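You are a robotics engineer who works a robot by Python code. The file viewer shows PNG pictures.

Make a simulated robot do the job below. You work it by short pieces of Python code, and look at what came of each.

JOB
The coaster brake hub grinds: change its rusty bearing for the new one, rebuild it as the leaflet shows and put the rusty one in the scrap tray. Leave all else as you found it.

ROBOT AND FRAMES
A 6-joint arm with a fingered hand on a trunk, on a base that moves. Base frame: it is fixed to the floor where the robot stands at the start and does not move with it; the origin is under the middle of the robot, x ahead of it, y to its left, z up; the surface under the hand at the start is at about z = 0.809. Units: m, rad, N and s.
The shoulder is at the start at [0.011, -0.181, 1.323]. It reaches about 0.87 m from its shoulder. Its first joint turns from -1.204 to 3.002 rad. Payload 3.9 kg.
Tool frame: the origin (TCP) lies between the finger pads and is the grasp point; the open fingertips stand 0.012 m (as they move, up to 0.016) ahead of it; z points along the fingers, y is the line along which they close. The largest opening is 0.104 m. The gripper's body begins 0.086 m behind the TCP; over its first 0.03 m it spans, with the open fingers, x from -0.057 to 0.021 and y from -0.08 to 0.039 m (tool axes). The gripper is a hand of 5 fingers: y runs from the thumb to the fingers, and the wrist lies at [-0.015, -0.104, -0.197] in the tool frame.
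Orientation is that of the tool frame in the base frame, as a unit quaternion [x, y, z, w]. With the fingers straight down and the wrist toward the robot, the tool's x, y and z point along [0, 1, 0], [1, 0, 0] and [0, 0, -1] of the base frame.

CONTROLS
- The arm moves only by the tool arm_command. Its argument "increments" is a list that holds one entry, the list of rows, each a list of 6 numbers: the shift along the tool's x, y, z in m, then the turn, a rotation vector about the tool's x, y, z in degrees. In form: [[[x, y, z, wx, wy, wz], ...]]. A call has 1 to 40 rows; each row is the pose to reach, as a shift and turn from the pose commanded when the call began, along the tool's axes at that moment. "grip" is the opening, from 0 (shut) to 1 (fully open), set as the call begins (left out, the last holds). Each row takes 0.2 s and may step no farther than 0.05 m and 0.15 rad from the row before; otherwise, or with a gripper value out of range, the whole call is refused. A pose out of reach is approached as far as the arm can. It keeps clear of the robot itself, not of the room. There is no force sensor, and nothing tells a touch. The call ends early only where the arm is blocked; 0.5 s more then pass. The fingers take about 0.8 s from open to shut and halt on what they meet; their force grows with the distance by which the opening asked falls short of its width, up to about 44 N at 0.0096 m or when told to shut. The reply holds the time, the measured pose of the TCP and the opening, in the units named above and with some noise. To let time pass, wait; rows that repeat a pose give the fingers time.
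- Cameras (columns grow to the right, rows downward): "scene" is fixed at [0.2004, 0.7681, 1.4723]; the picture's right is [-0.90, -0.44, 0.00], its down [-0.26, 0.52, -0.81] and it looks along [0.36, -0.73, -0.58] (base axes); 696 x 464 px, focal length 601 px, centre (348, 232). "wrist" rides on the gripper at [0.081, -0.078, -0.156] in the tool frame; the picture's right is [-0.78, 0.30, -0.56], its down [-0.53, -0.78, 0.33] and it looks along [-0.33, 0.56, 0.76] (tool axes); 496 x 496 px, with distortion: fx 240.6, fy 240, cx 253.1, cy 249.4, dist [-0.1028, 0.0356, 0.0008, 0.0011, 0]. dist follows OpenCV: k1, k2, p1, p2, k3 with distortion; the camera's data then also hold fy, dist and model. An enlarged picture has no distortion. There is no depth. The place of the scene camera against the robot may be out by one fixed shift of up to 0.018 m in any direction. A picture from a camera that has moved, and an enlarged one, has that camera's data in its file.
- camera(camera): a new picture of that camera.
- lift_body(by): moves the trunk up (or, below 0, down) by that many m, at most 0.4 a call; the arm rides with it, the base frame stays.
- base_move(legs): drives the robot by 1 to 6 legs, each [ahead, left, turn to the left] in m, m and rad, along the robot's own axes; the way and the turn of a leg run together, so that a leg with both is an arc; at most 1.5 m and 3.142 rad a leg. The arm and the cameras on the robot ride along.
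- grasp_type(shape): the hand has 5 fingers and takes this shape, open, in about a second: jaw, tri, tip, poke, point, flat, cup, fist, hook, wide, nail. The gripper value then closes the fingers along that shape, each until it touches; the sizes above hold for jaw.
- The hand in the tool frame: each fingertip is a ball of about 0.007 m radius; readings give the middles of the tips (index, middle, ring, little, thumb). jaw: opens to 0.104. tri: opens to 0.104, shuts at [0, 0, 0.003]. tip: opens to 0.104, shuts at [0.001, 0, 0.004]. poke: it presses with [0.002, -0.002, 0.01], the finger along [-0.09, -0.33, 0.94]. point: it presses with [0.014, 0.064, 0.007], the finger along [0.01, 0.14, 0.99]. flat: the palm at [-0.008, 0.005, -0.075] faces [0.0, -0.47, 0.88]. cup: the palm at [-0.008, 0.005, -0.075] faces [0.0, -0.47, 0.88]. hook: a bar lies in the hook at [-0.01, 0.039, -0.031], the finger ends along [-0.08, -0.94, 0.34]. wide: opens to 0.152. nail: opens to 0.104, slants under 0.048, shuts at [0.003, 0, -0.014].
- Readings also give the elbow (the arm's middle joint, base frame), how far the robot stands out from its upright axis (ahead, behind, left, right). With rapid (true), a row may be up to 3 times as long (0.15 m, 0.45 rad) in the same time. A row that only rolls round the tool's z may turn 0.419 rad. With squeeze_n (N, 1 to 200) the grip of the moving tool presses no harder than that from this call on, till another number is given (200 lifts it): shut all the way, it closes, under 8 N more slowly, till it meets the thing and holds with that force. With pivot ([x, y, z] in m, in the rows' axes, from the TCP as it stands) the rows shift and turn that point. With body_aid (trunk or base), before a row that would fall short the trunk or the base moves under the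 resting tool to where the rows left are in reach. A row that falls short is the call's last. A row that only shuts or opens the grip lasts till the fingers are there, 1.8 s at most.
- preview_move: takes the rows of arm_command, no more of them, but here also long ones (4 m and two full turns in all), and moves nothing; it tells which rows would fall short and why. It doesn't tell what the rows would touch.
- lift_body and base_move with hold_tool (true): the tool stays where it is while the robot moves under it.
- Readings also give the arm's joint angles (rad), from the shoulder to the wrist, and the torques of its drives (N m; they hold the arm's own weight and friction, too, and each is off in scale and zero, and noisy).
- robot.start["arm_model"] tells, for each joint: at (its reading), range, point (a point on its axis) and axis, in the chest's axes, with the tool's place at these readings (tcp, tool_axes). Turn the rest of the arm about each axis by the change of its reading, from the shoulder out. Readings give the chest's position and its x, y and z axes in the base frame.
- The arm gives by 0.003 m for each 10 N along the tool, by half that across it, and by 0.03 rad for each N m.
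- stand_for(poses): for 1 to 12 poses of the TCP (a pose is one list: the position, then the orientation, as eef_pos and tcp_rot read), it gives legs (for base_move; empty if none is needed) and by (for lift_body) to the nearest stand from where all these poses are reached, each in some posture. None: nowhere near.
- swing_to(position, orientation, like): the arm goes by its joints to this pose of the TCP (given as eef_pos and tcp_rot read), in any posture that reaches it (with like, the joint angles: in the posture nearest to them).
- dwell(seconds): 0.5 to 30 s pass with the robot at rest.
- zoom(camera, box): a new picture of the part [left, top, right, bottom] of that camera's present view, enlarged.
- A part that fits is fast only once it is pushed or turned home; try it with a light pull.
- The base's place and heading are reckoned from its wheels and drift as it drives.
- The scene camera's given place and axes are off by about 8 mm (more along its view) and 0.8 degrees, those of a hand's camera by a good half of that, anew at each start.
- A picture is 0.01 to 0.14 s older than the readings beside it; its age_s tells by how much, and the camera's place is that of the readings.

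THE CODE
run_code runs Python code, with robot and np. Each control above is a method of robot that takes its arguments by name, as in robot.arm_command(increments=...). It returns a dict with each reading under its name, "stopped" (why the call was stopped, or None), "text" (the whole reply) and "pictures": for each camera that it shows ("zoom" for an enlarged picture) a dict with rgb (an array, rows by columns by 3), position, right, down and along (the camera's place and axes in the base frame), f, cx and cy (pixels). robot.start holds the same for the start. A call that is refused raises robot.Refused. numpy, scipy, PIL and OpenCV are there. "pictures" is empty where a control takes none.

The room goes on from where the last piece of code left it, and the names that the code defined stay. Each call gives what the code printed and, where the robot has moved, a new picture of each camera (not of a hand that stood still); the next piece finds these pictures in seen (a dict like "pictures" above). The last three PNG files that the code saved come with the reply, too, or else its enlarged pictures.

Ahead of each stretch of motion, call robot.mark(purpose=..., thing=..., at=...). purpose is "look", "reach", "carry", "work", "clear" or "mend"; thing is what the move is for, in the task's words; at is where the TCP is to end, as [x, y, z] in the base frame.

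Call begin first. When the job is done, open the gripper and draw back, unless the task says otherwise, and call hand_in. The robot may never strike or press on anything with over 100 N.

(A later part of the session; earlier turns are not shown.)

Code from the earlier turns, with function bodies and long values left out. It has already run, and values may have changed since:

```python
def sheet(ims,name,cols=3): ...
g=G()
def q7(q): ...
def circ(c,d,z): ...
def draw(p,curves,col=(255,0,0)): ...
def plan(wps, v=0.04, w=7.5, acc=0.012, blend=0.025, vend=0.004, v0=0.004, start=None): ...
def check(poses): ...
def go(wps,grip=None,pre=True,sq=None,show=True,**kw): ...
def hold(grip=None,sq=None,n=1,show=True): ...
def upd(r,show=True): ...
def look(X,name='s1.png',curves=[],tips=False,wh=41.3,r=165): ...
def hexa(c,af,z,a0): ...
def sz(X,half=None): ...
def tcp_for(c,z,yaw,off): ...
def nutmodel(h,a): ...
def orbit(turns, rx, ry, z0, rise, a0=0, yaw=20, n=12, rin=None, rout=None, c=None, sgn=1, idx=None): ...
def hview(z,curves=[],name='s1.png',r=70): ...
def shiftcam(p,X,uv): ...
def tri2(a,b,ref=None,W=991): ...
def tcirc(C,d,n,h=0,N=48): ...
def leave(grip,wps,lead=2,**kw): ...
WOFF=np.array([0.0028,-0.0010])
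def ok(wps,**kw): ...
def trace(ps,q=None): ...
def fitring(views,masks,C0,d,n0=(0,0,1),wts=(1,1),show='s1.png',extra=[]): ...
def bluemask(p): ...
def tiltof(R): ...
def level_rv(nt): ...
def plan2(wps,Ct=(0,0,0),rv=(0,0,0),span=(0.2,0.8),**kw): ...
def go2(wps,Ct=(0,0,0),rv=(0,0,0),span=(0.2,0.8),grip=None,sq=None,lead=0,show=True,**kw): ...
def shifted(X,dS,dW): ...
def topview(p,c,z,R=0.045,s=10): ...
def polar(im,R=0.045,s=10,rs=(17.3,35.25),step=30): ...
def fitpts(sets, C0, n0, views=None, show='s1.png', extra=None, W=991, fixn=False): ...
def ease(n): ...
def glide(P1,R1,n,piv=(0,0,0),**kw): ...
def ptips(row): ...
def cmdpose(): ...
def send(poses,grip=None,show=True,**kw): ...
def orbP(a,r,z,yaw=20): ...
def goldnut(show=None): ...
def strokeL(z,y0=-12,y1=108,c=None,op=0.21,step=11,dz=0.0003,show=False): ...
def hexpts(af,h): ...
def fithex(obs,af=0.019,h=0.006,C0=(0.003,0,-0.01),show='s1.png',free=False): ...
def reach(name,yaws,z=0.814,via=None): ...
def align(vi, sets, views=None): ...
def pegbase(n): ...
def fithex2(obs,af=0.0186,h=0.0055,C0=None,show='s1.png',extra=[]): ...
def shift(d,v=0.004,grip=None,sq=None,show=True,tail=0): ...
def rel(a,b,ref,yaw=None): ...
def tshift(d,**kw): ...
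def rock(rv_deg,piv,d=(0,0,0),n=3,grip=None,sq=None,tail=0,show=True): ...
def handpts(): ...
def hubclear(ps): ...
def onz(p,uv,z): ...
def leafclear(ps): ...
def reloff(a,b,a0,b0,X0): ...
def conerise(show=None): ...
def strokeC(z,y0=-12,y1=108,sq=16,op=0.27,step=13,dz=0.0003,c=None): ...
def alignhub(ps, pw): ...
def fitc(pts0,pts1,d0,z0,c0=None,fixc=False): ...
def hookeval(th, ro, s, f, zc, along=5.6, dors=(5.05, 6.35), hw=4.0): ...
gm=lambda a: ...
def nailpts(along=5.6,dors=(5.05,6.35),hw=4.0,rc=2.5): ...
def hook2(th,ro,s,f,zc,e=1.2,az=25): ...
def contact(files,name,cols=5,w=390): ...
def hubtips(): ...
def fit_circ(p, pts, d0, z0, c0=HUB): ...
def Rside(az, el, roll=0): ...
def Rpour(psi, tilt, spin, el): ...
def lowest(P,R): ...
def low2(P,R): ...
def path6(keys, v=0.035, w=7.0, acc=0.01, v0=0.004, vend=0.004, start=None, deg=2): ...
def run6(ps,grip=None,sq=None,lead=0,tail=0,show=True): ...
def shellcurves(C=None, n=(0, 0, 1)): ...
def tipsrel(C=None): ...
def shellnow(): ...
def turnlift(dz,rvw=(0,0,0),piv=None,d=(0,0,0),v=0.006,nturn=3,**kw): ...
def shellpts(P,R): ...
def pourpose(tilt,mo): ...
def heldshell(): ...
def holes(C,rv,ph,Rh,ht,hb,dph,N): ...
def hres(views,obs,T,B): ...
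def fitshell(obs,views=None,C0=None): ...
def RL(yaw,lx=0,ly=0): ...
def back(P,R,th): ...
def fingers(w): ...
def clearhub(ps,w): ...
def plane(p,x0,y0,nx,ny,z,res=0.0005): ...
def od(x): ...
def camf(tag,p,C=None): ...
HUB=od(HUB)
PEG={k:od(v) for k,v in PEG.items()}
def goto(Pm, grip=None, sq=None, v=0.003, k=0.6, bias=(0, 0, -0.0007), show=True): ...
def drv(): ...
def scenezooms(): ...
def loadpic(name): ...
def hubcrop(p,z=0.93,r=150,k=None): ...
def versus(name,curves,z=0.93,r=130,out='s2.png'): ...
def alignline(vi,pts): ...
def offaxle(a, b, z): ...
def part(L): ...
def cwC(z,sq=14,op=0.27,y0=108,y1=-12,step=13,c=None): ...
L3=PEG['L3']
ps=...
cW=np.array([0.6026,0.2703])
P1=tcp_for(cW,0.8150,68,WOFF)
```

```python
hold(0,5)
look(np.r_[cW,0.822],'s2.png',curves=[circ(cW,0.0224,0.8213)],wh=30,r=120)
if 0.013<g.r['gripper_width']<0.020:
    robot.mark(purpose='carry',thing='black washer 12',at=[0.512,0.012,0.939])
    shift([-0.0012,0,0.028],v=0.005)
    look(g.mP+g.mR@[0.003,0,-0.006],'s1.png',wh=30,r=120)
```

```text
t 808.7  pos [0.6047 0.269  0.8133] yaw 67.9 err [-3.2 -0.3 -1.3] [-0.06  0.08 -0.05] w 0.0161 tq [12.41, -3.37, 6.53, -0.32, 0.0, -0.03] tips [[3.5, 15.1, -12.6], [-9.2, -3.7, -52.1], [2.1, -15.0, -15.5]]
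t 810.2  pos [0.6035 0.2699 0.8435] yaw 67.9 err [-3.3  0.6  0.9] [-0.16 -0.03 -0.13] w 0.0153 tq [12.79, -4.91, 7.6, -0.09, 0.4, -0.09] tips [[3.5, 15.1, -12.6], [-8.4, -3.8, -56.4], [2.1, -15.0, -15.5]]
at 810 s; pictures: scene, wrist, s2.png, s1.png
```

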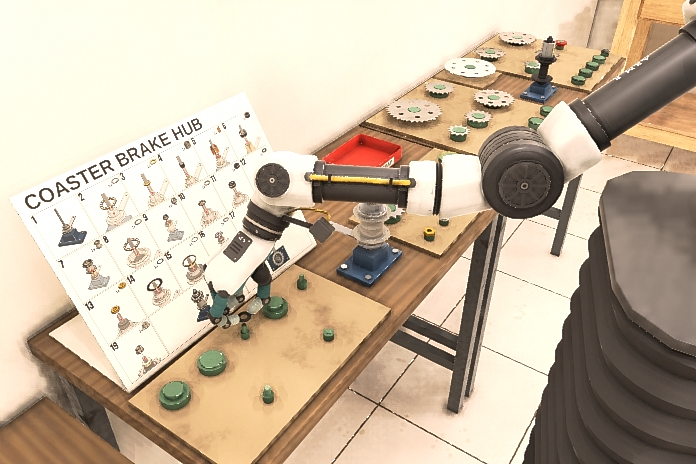

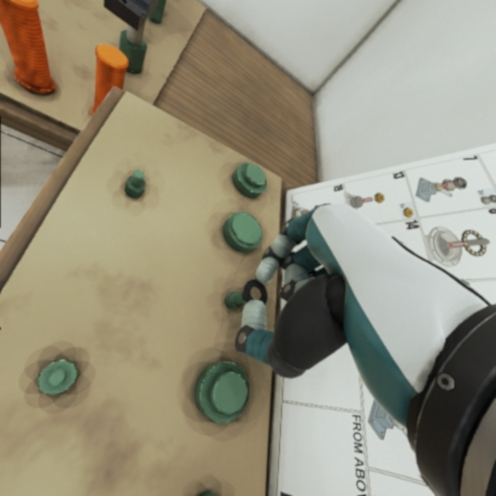

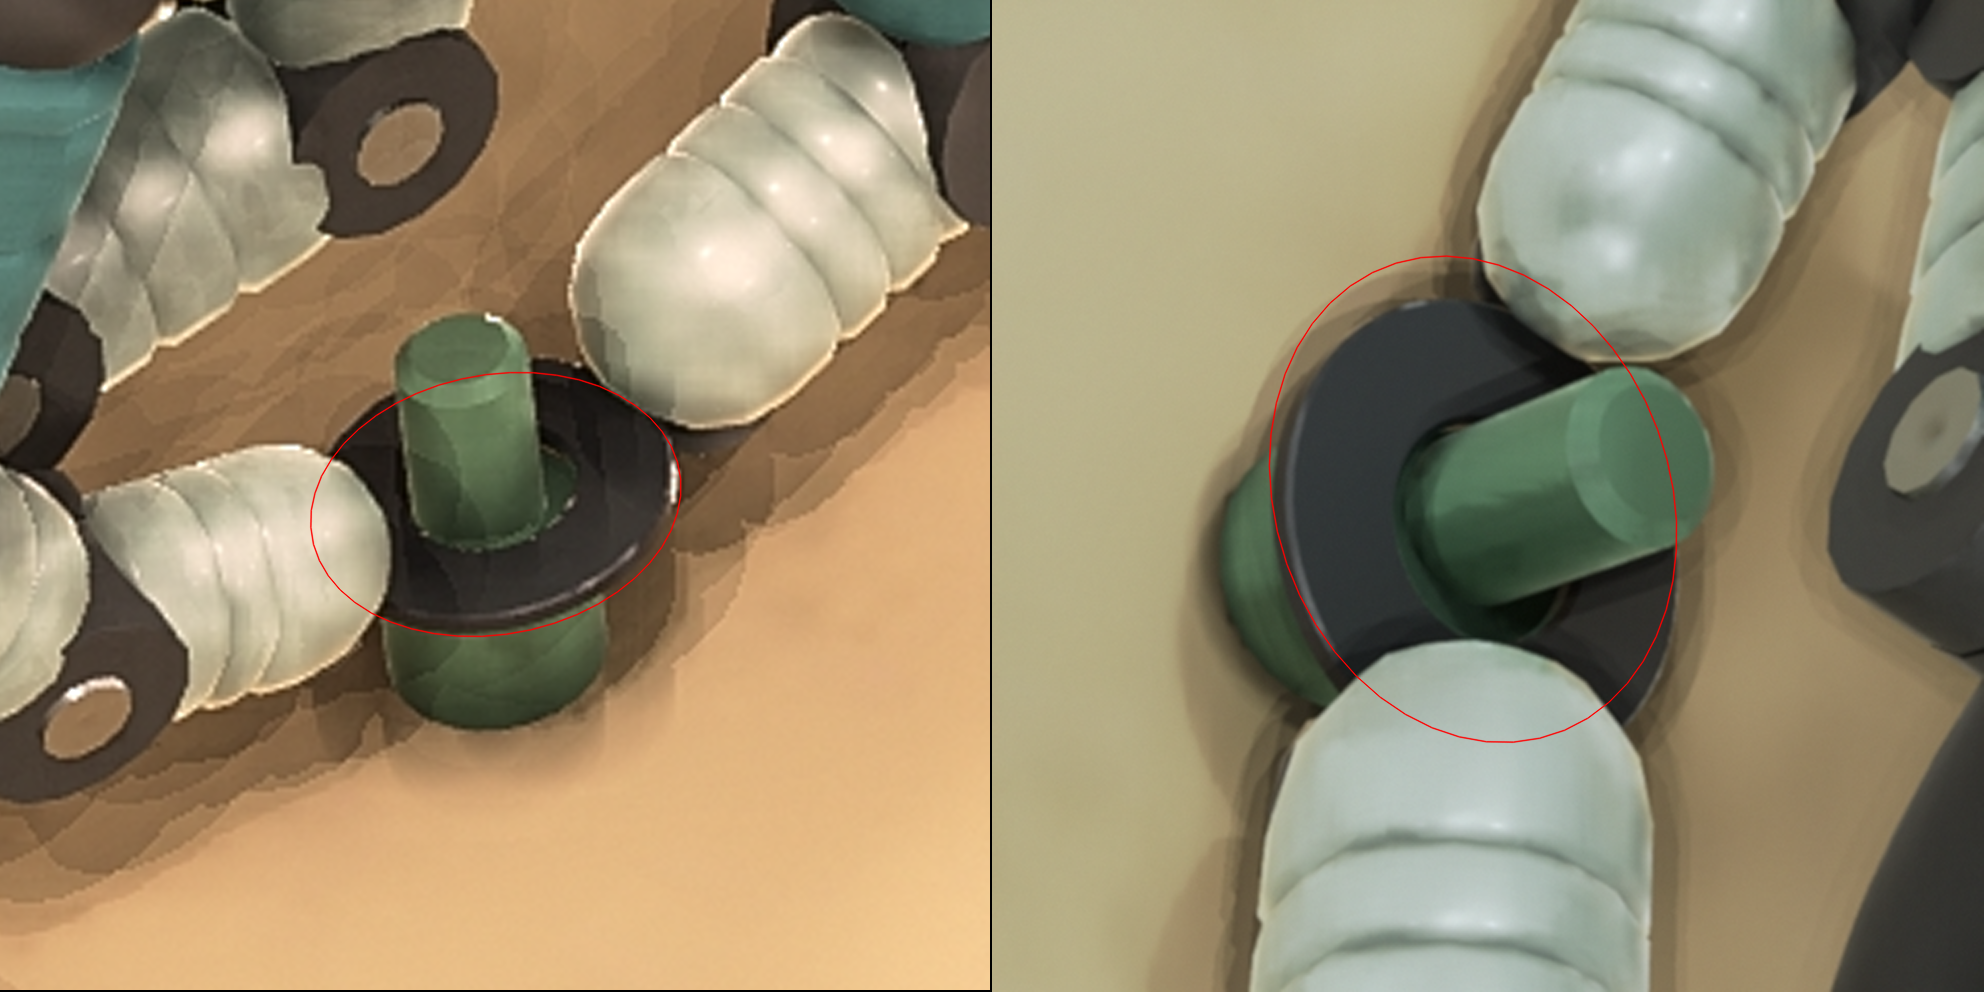

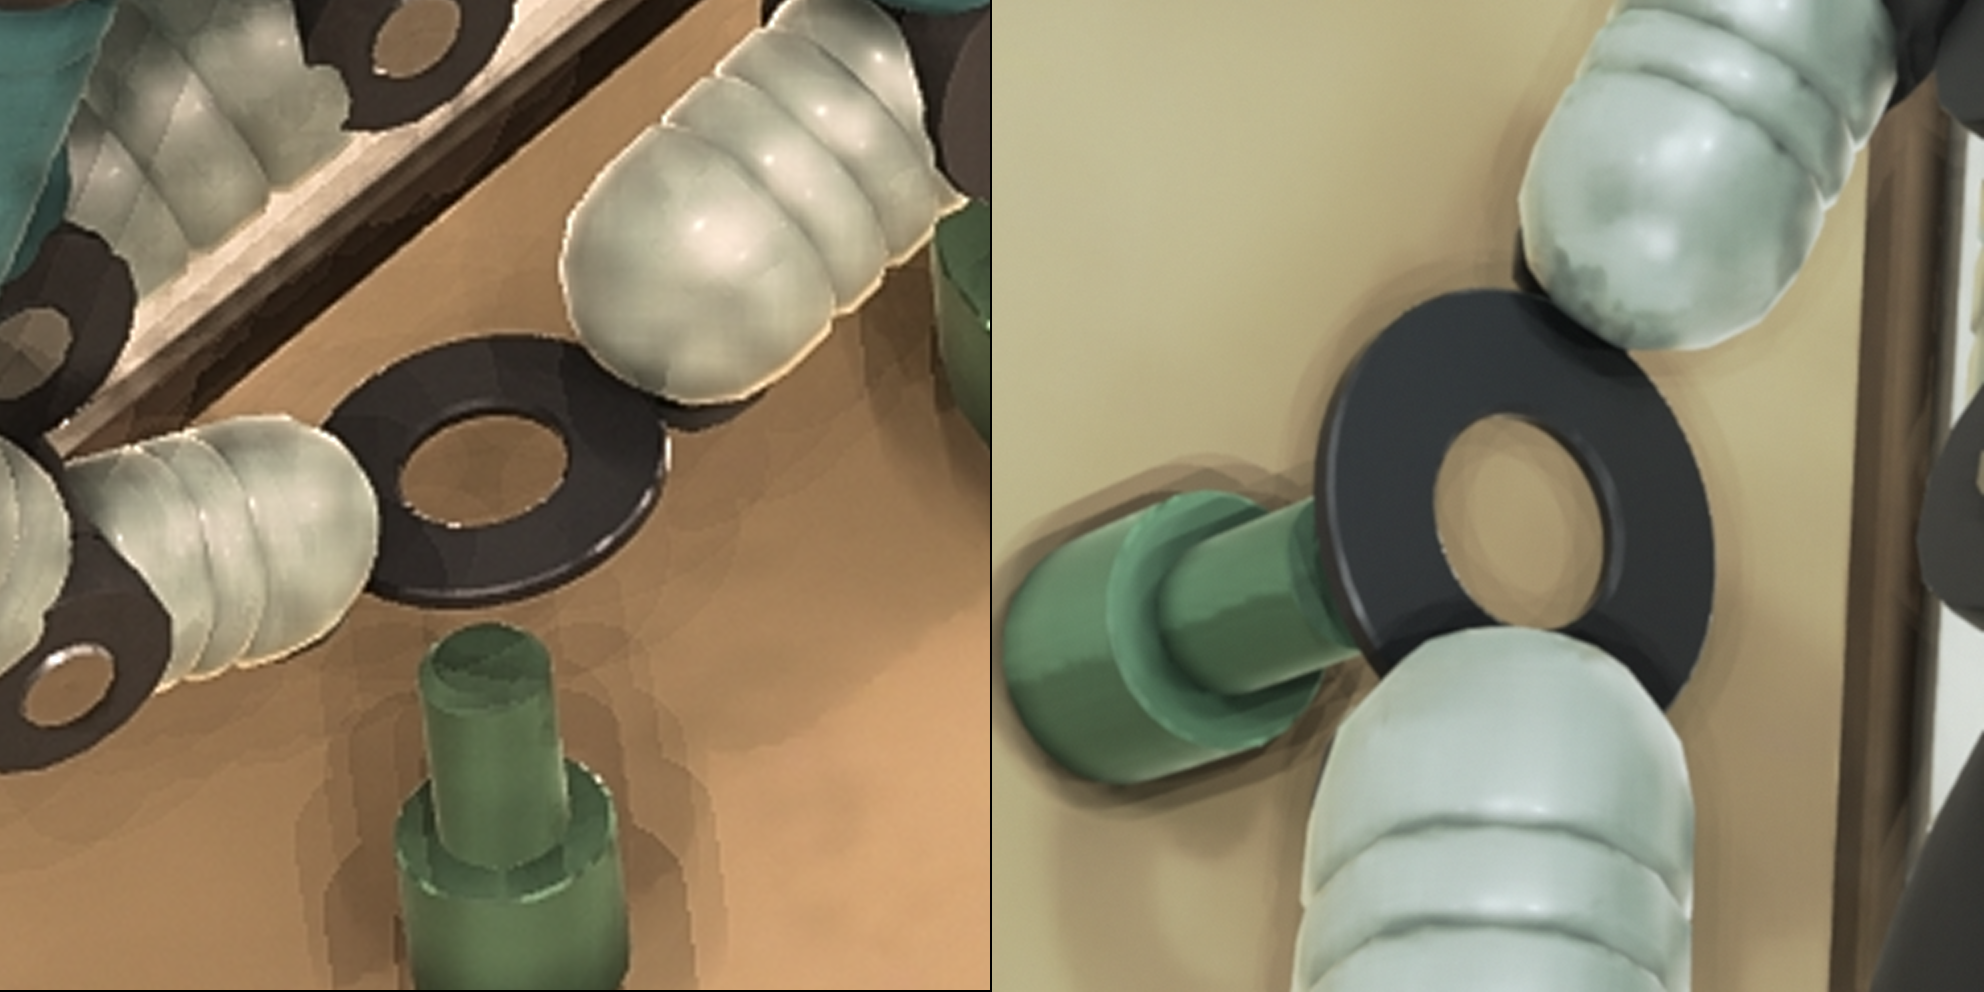

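```python
sets=[(0,0.0224,0,[(330,420),(400,365),(500,336),(560,337),(662,415),(666,455),(640,515),(580,562),(480,591),(400,580)]),
      (1,0.0224,0,[(1500,289),(1420,312),(1365,382),(1336,470),(1346,580),(1378,652),(1680,420),(1712,540),(1700,660)])]
C,n,e=fitpts(sets,g.mP+g.mR@[0.003,0,-0.007],[0,0,1],extra=[(0.0224,0),(0.0105,0),(0.0224,-0.0015)])
print(C,n,e,'tool',(C-g.mP)@g.mR*1e3,'n tool',n@g.mR,np.degrees(level_rv(n@g.mR)))
```

```text
[0.6027 0.2695 0.85  ] [0.0752 0.0047 0.9972] 0.2058075160898858 tool [ 0.5298 -0.7212 -6.4486] n tool [-0.0694  0.0302 -0.9971] [-1.7347 -3.9806 -0.    ]
at 810 s; pictures: s1.png
```

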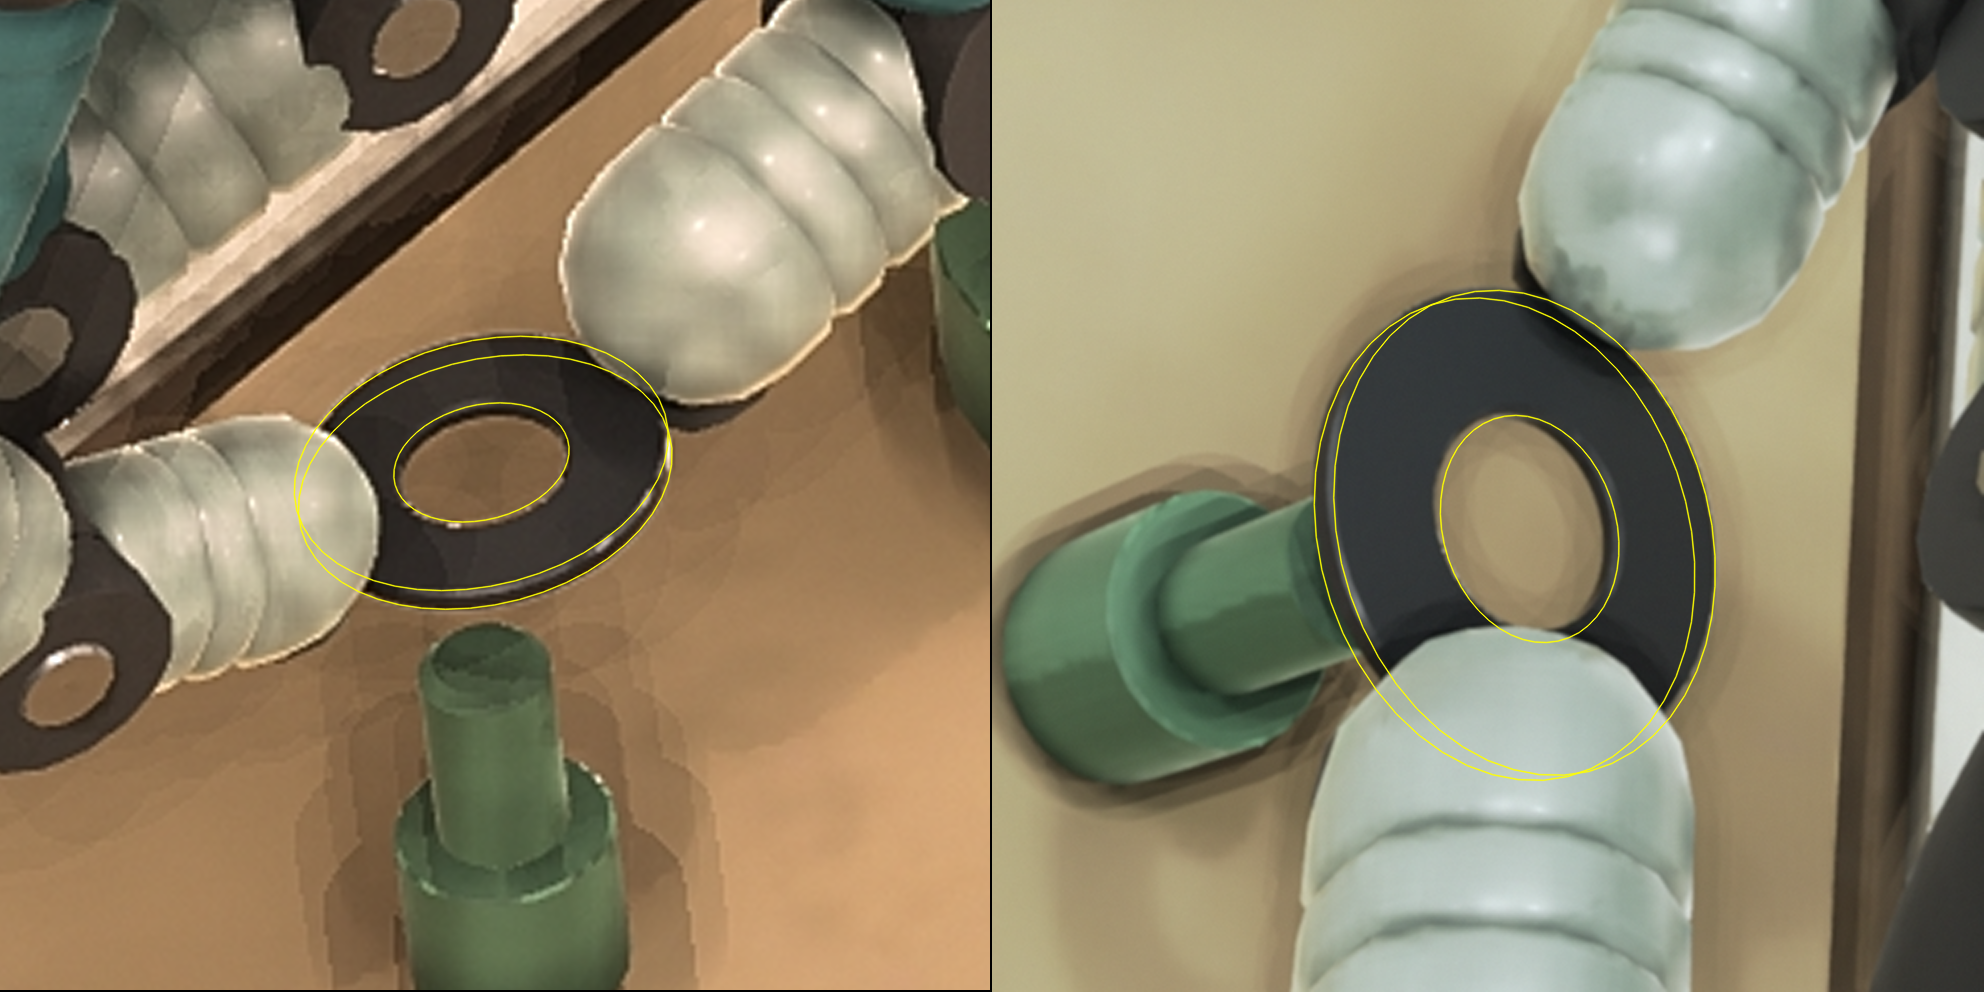

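```python
Cw=np.array([0.0015,-0.0004,-0.0068])
rvw=np.radians([-1.5,-2.5,0])
go2([(0.598,0.262,0.91,68),(0.55,0.10,1.0,66),(HUB[0]+0.0008,HUB[1]-0.0005,0.997,65),(HUB[0]+0.0008,HUB[1]-0.0005,0.9755,65,0.007)],Ct=Cw,rv=rvw,v=0.035,acc=0.008,blend=0.04,vend=0.002)
Cm=g.mP+g.mR@Cw;print(Cm)
look(np.r_[HUB,0.972],'s1.png',curves=[circ(HUB,0.0068,0.970)],wh=30,r=120)
```

```text
t 814.3  pos [0.5119 0.015  0.9686] yaw 65.1 err [-2.4  0.9 -0.2] [0.02 0.27 0.11] w 0.0152 tq [7.68, 8.32, 6.05, -0.21, 0.62, -0.15] tips [[3.5, 15.1, -12.6], [-8.4, -3.8, -56.4], [2.1, -15.0, -15.5]]
[0.51   0.0152 0.9753]
at 814 s; pictures: scene, wrist, s1.png
```

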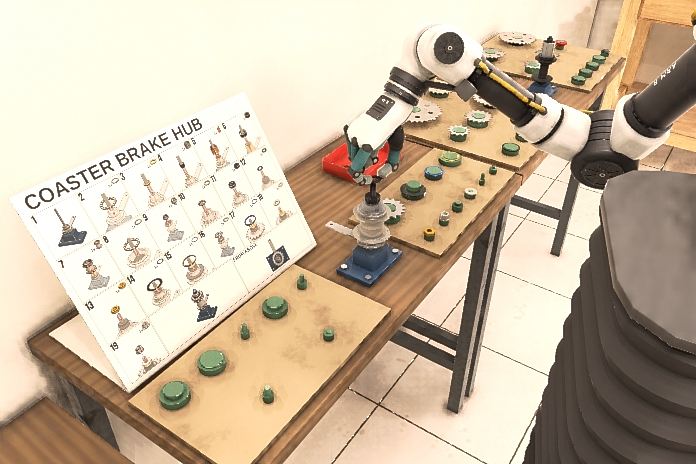

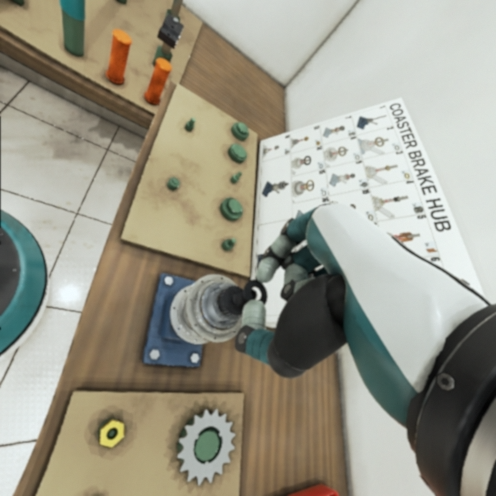

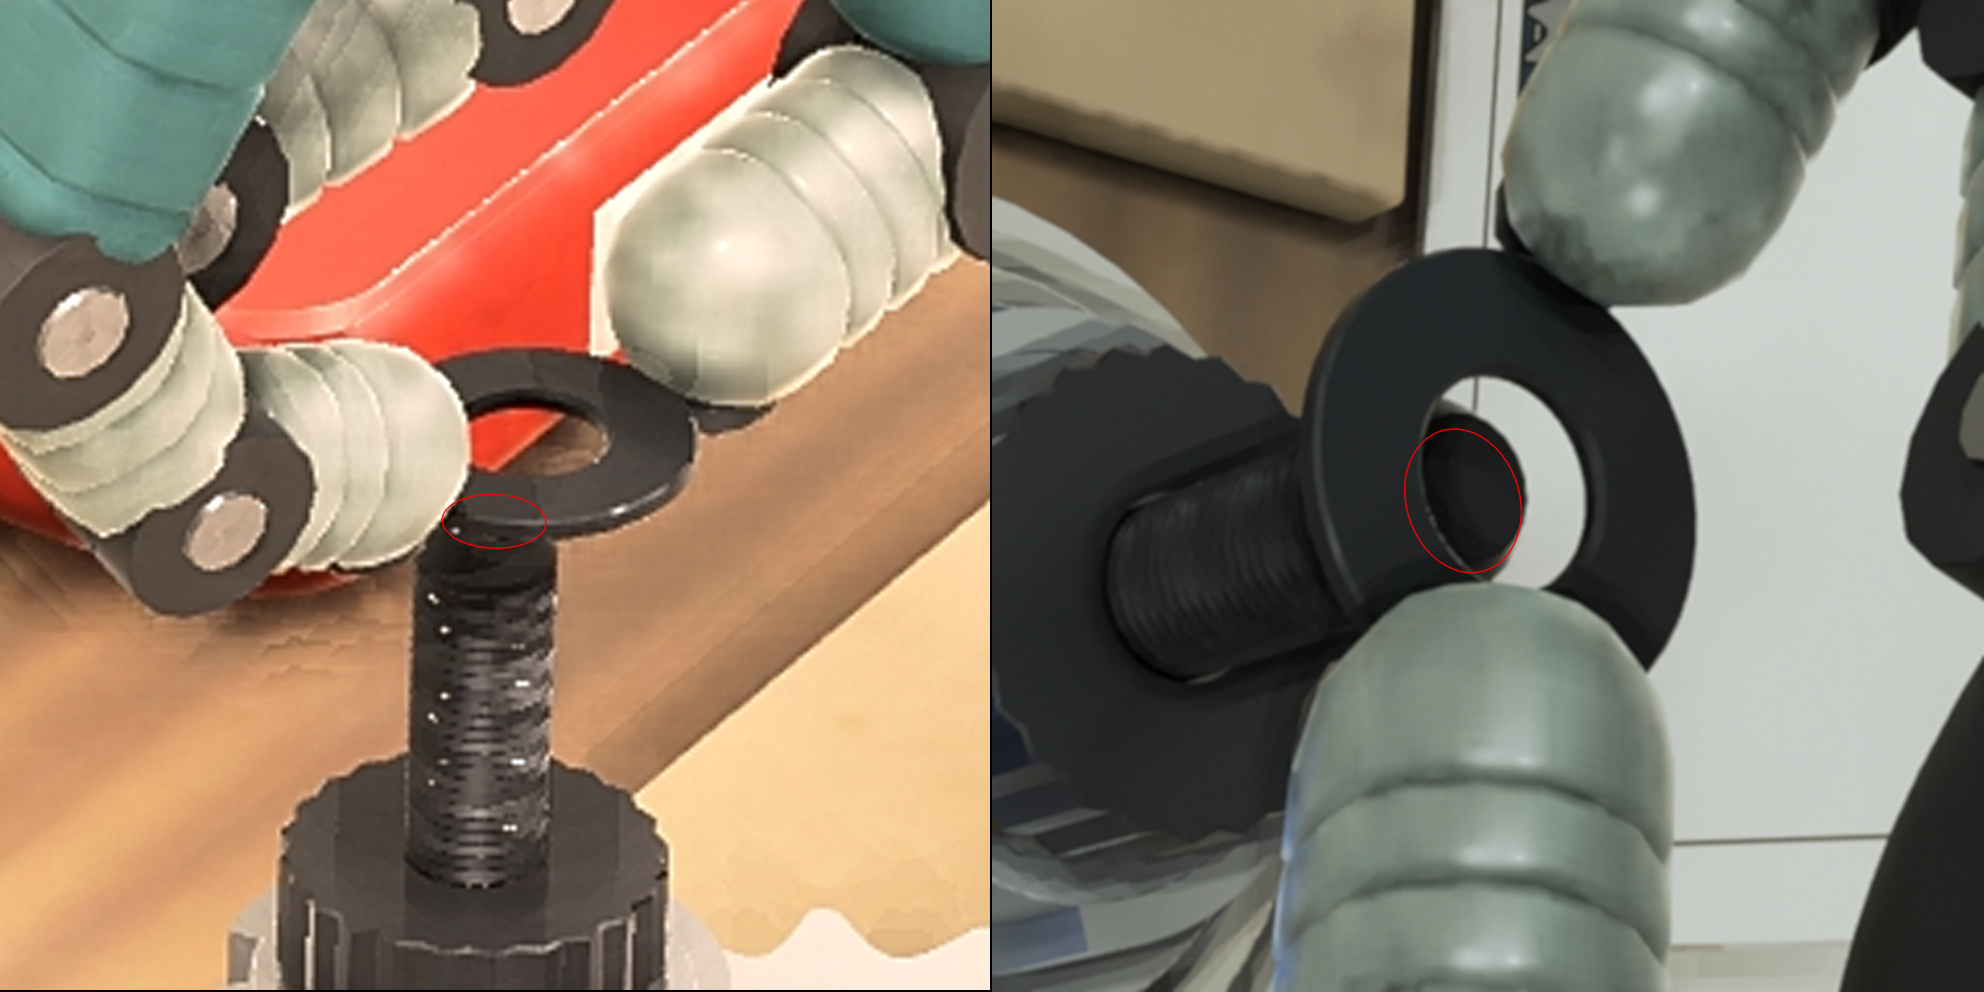

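```python
look(np.r_[HUB,0.972],'s1.png',wh=30,r=120)
alignline(0,[(485,590),(478,850)]);alignline(1,[(1170,597),(1300,540),(1468,490)])
sets=[(0,0.0224,0,[(436,362),(520,348),(610,358),(680,400),(696,440),(675,482),(620,512),(540,522),(480,517)]),
      (1,0.0224,0,[(1480,249),(1400,272),(1345,340),(1318,430),(1326,535),(1358,605),(1660,375),(1695,500),(1682,620)])]
C,n,e=fitpts(sets,g.mP+g.mR@Cw,[0,0,1],extra=[(0.0224,0),(0.0105,0)],show=None)
sheet([draw(p,[tcirc(C,0.0224,n),tcirc(C,0.0105,n),circ(HUB,0.0068,0.970),circ(HUB,0.0095,0.9445)],(255,255,0)) for p in g.views],'s1.png')
print(C,n,e,'off',(C[:2]-HUB)*1e3,'tool',(C-g.mP)@g.mR*1e3)
```

```text
view 0 line shift -5.0
view 1 line shift -9.7
[0.5099 0.0135 0.9764] [0.0347 0.0042 0.9994] 0.15076782551887677 off [-1.6814 -1.2926] tool [ 0.8453 -1.9633 -7.8874]
at 814 s; pictures: s1.png
```

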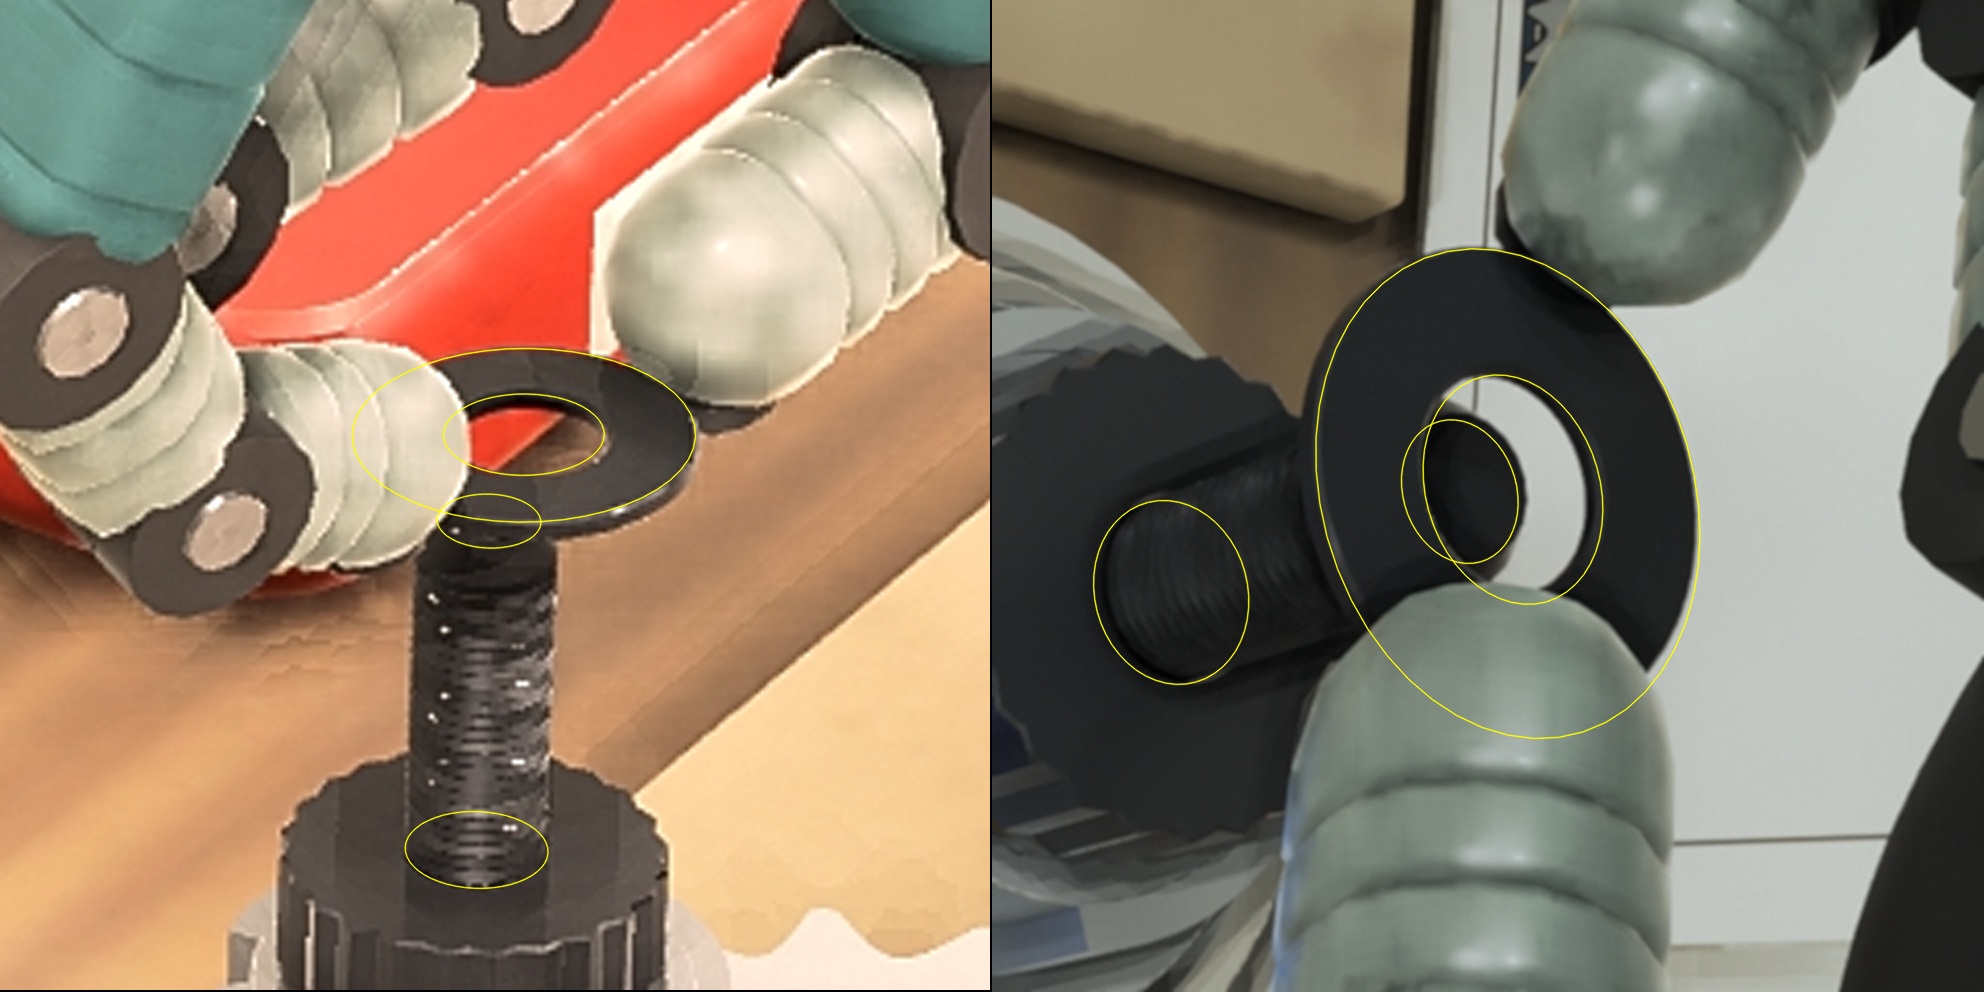

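```python
print(offaxle((524,435),(1512,490),0.976))
shift([0.0019,0.0010,-0.004],v=0.0015)
look(np.r_[HUB,0.972],'s1.png',wh=30,r=120)
```

```text
[-1.6754 -1.3285]
t 815.6  pos [0.515  0.0163 0.9646] yaw 65.0 err [-1.2  1.3 -0.2] [0.07 0.34 0.02] w 0.0152 tq [8.33, 8.12, 6.28, -0.18, 0.78, -0.14] tips [[3.5, 15.1, -12.6], [-8.4, -3.8, -56.4], [2.1, -15.0, -15.5]]
at 816 s; pictures: scene, wrist, s1.png
```

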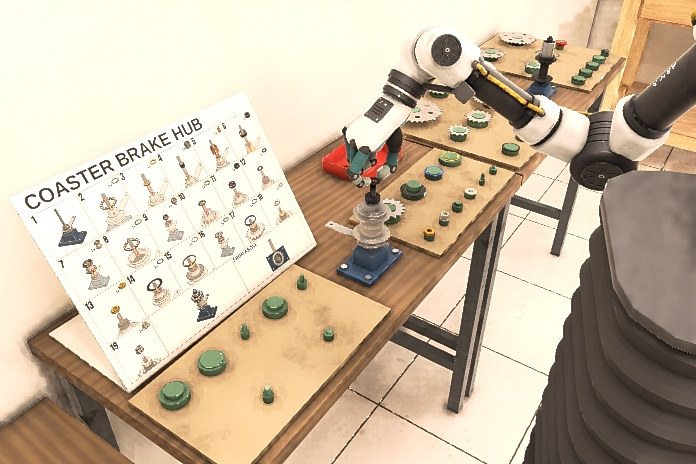

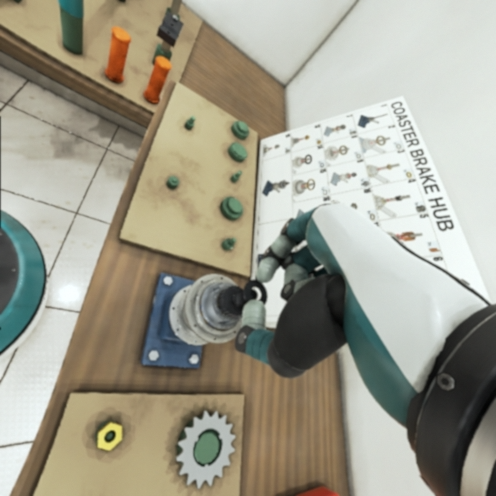

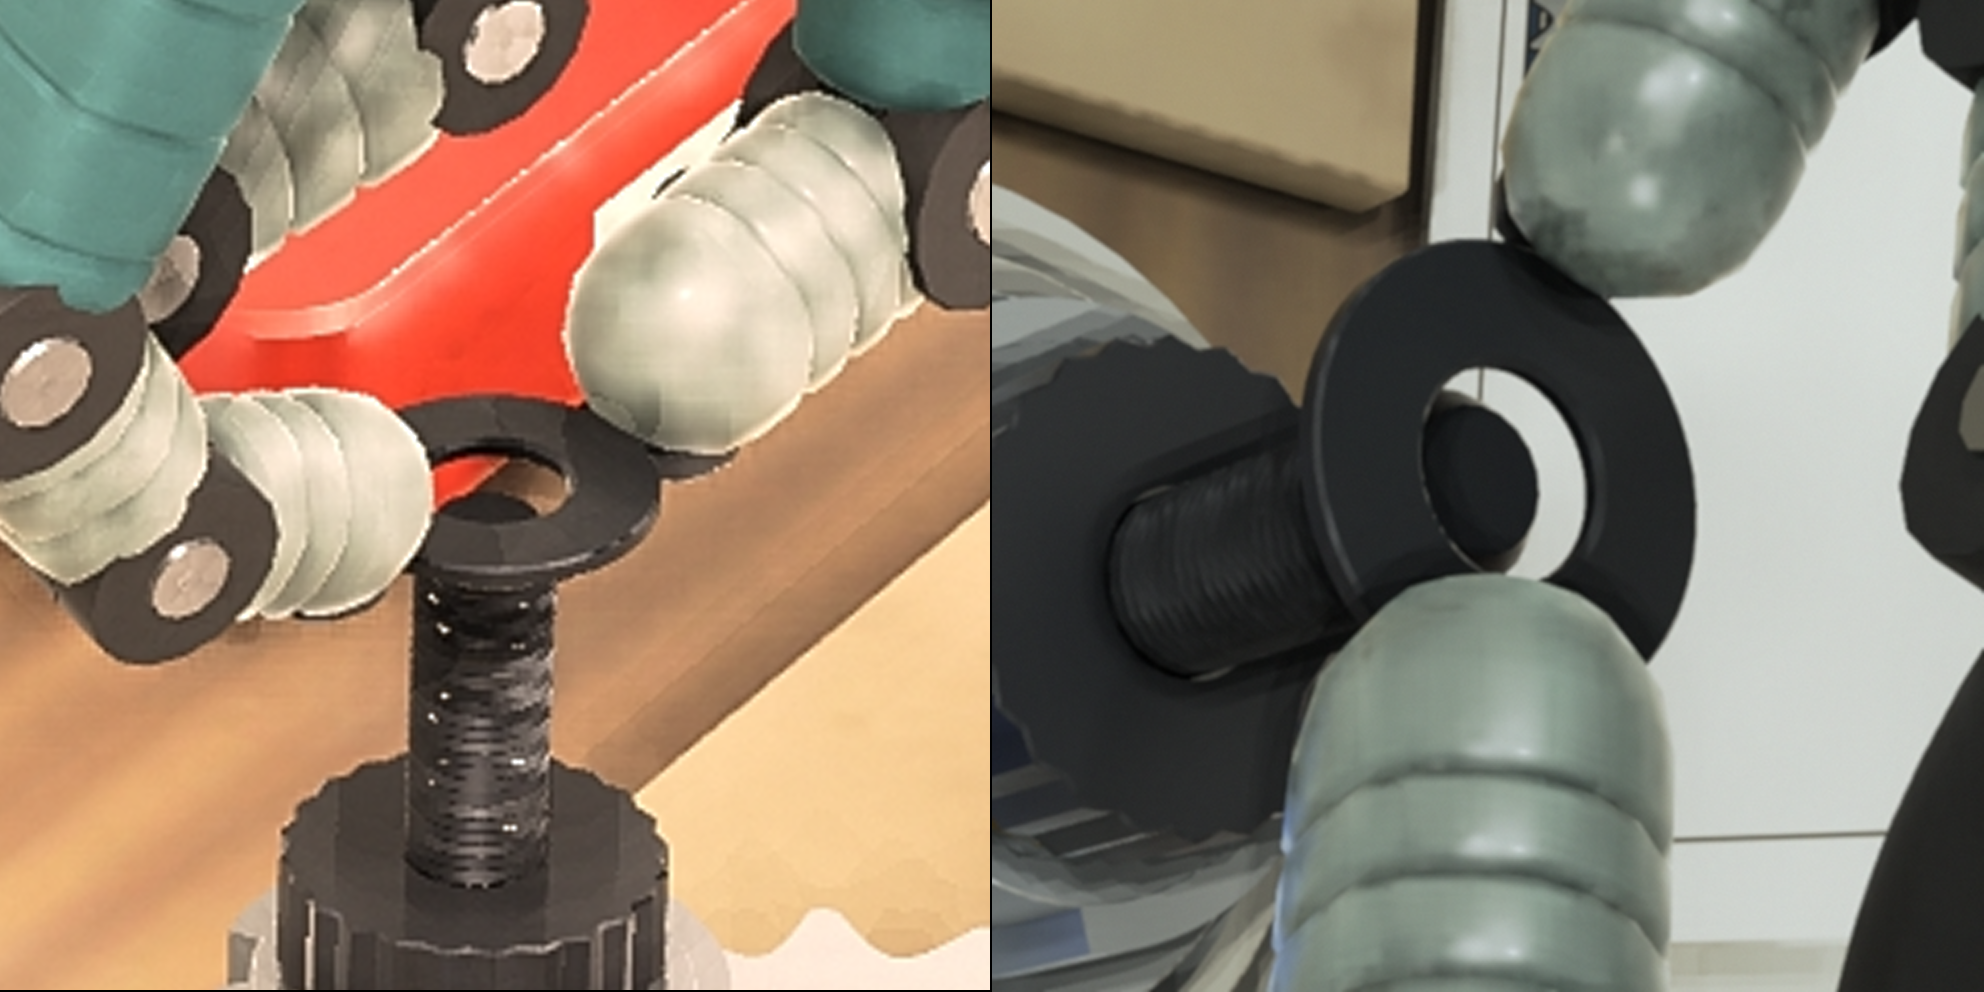

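```python
P=g.P.copy()
dz=[0.001,0.0025,0.0045,0.007,0.010,0.0135,0.017,0.020,0.0225,0.024,0.025]
send([(P+[0.0001,0.0002,-d],g.R) for d in dz])
look(np.r_[HUB,0.948],'s1.png',wh=30,r=120)
```

```text
t 818.1  pos [0.5157 0.0165 0.9395] yaw 65.1 err [-0.6  1.3 -0.3] [0.06 0.36 0.03] w 0.0151 tq [7.64, 7.42, 6.67, -0.08, 0.84, -0.09] tips [[3.5, 15.1, -12.6], [-8.4, -3.8, -56.4], [2.1, -15.0, -15.5]]
at 818 s; pictures: scene, wrist, s1.png
```

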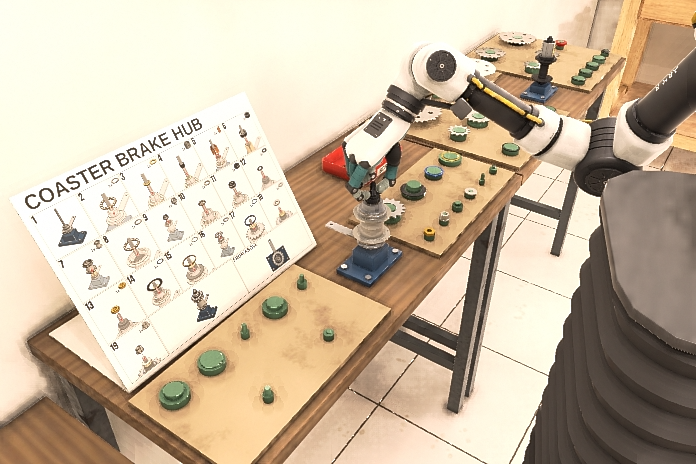

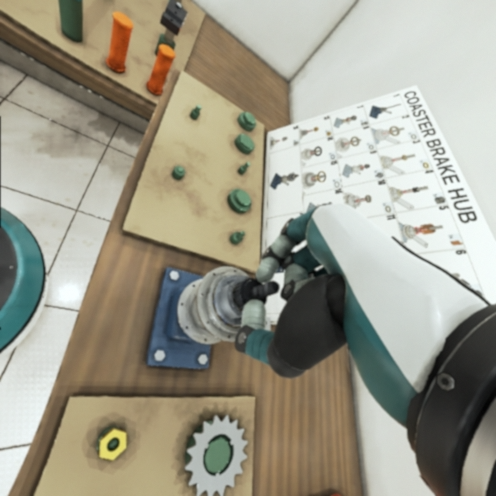

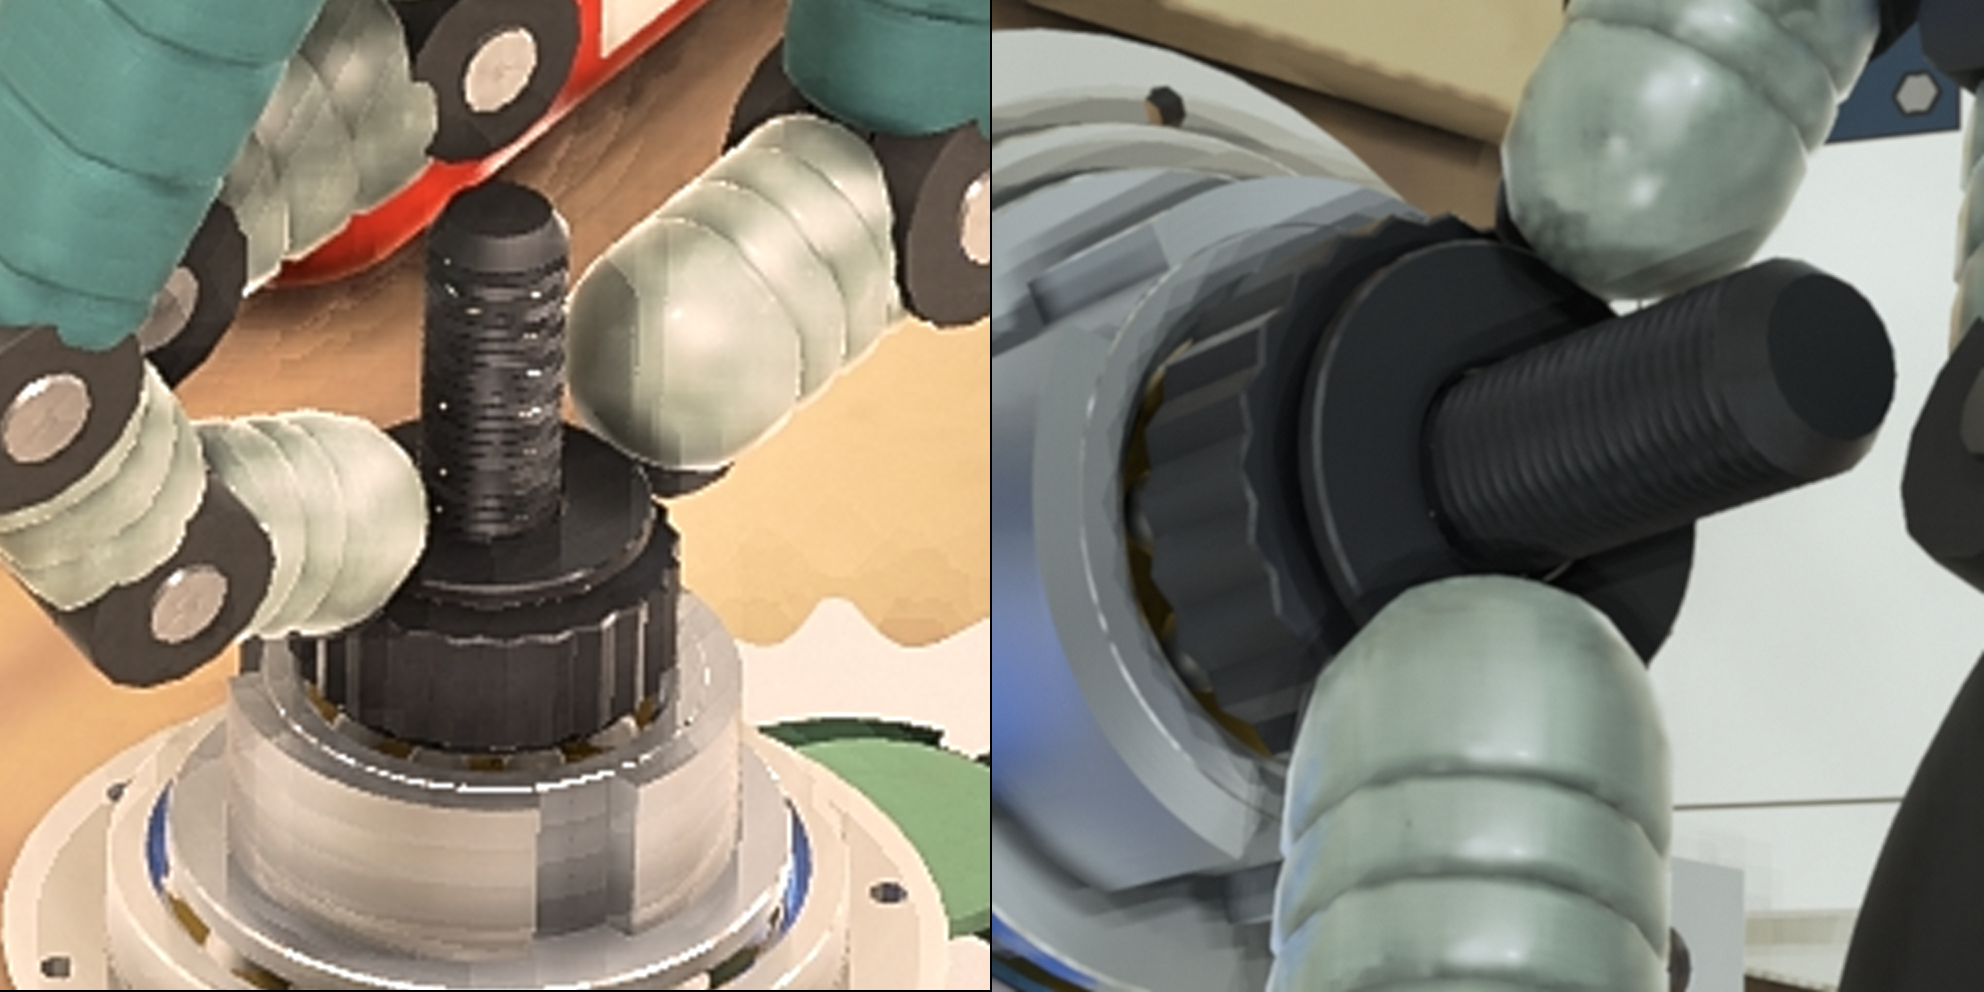

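```python
robot.mark(purpose='clear',thing='black washer 12',at=[0.516,0.015,0.975])
hold(0.23,n=2,show=False)
robot.mark(purpose='reach',thing='locknut 13',at=[0.4412,-0.0947,0.827])
r1=PEG['r1']
go2([(0.5155,0.0152,0.985,62),(0.478,-0.045,0.985,35),(r1[0]+0.003,r1[1]+0.002,0.93,14),(r1[0]+0.0005,r1[1],0.862,14)],v=0.035,acc=0.010,blend=0.035)
upd(robot.grasp_type(shape='tri'))
look(np.r_[r1[:2],0.823],'s1.png',curves=[hexa(r1[:2],0.0186,0.8249,14)],wh=25,r=100)
b=hubcrop(sz(np.r_[HUB,0.945]),0.945,110);sheet([b],'s2.png')
```

```text
t 823.3  pos [ 0.4427 -0.0944  0.8631] yaw 14.2 err [1.  0.3 1.1] [0.19 0.33 0.16] w 0.0232 tq [2.92, 10.72, 6.58, -0.99, 0.78, -0.11] tips [[3.2, 17.9, -13.1], [-8.8, -4.4, -46.6], [2.0, -20.2, -15.3]]
t 824.2  pos [ 0.4426 -0.0942  0.8629] yaw 14.1 err [1.  0.5 0.9] [0.19 0.34 0.14] w 0.0971 tq [2.36, 11.35, 6.54, -0.93, 0.88, -0.06] tips [[6.9, 56.8, 2.9], [-8.9, 55.9, 4.7], [0.7, -57.9, 2.0]]
at 824 s; pictures: scene, wrist, s1.png, s2.png
```

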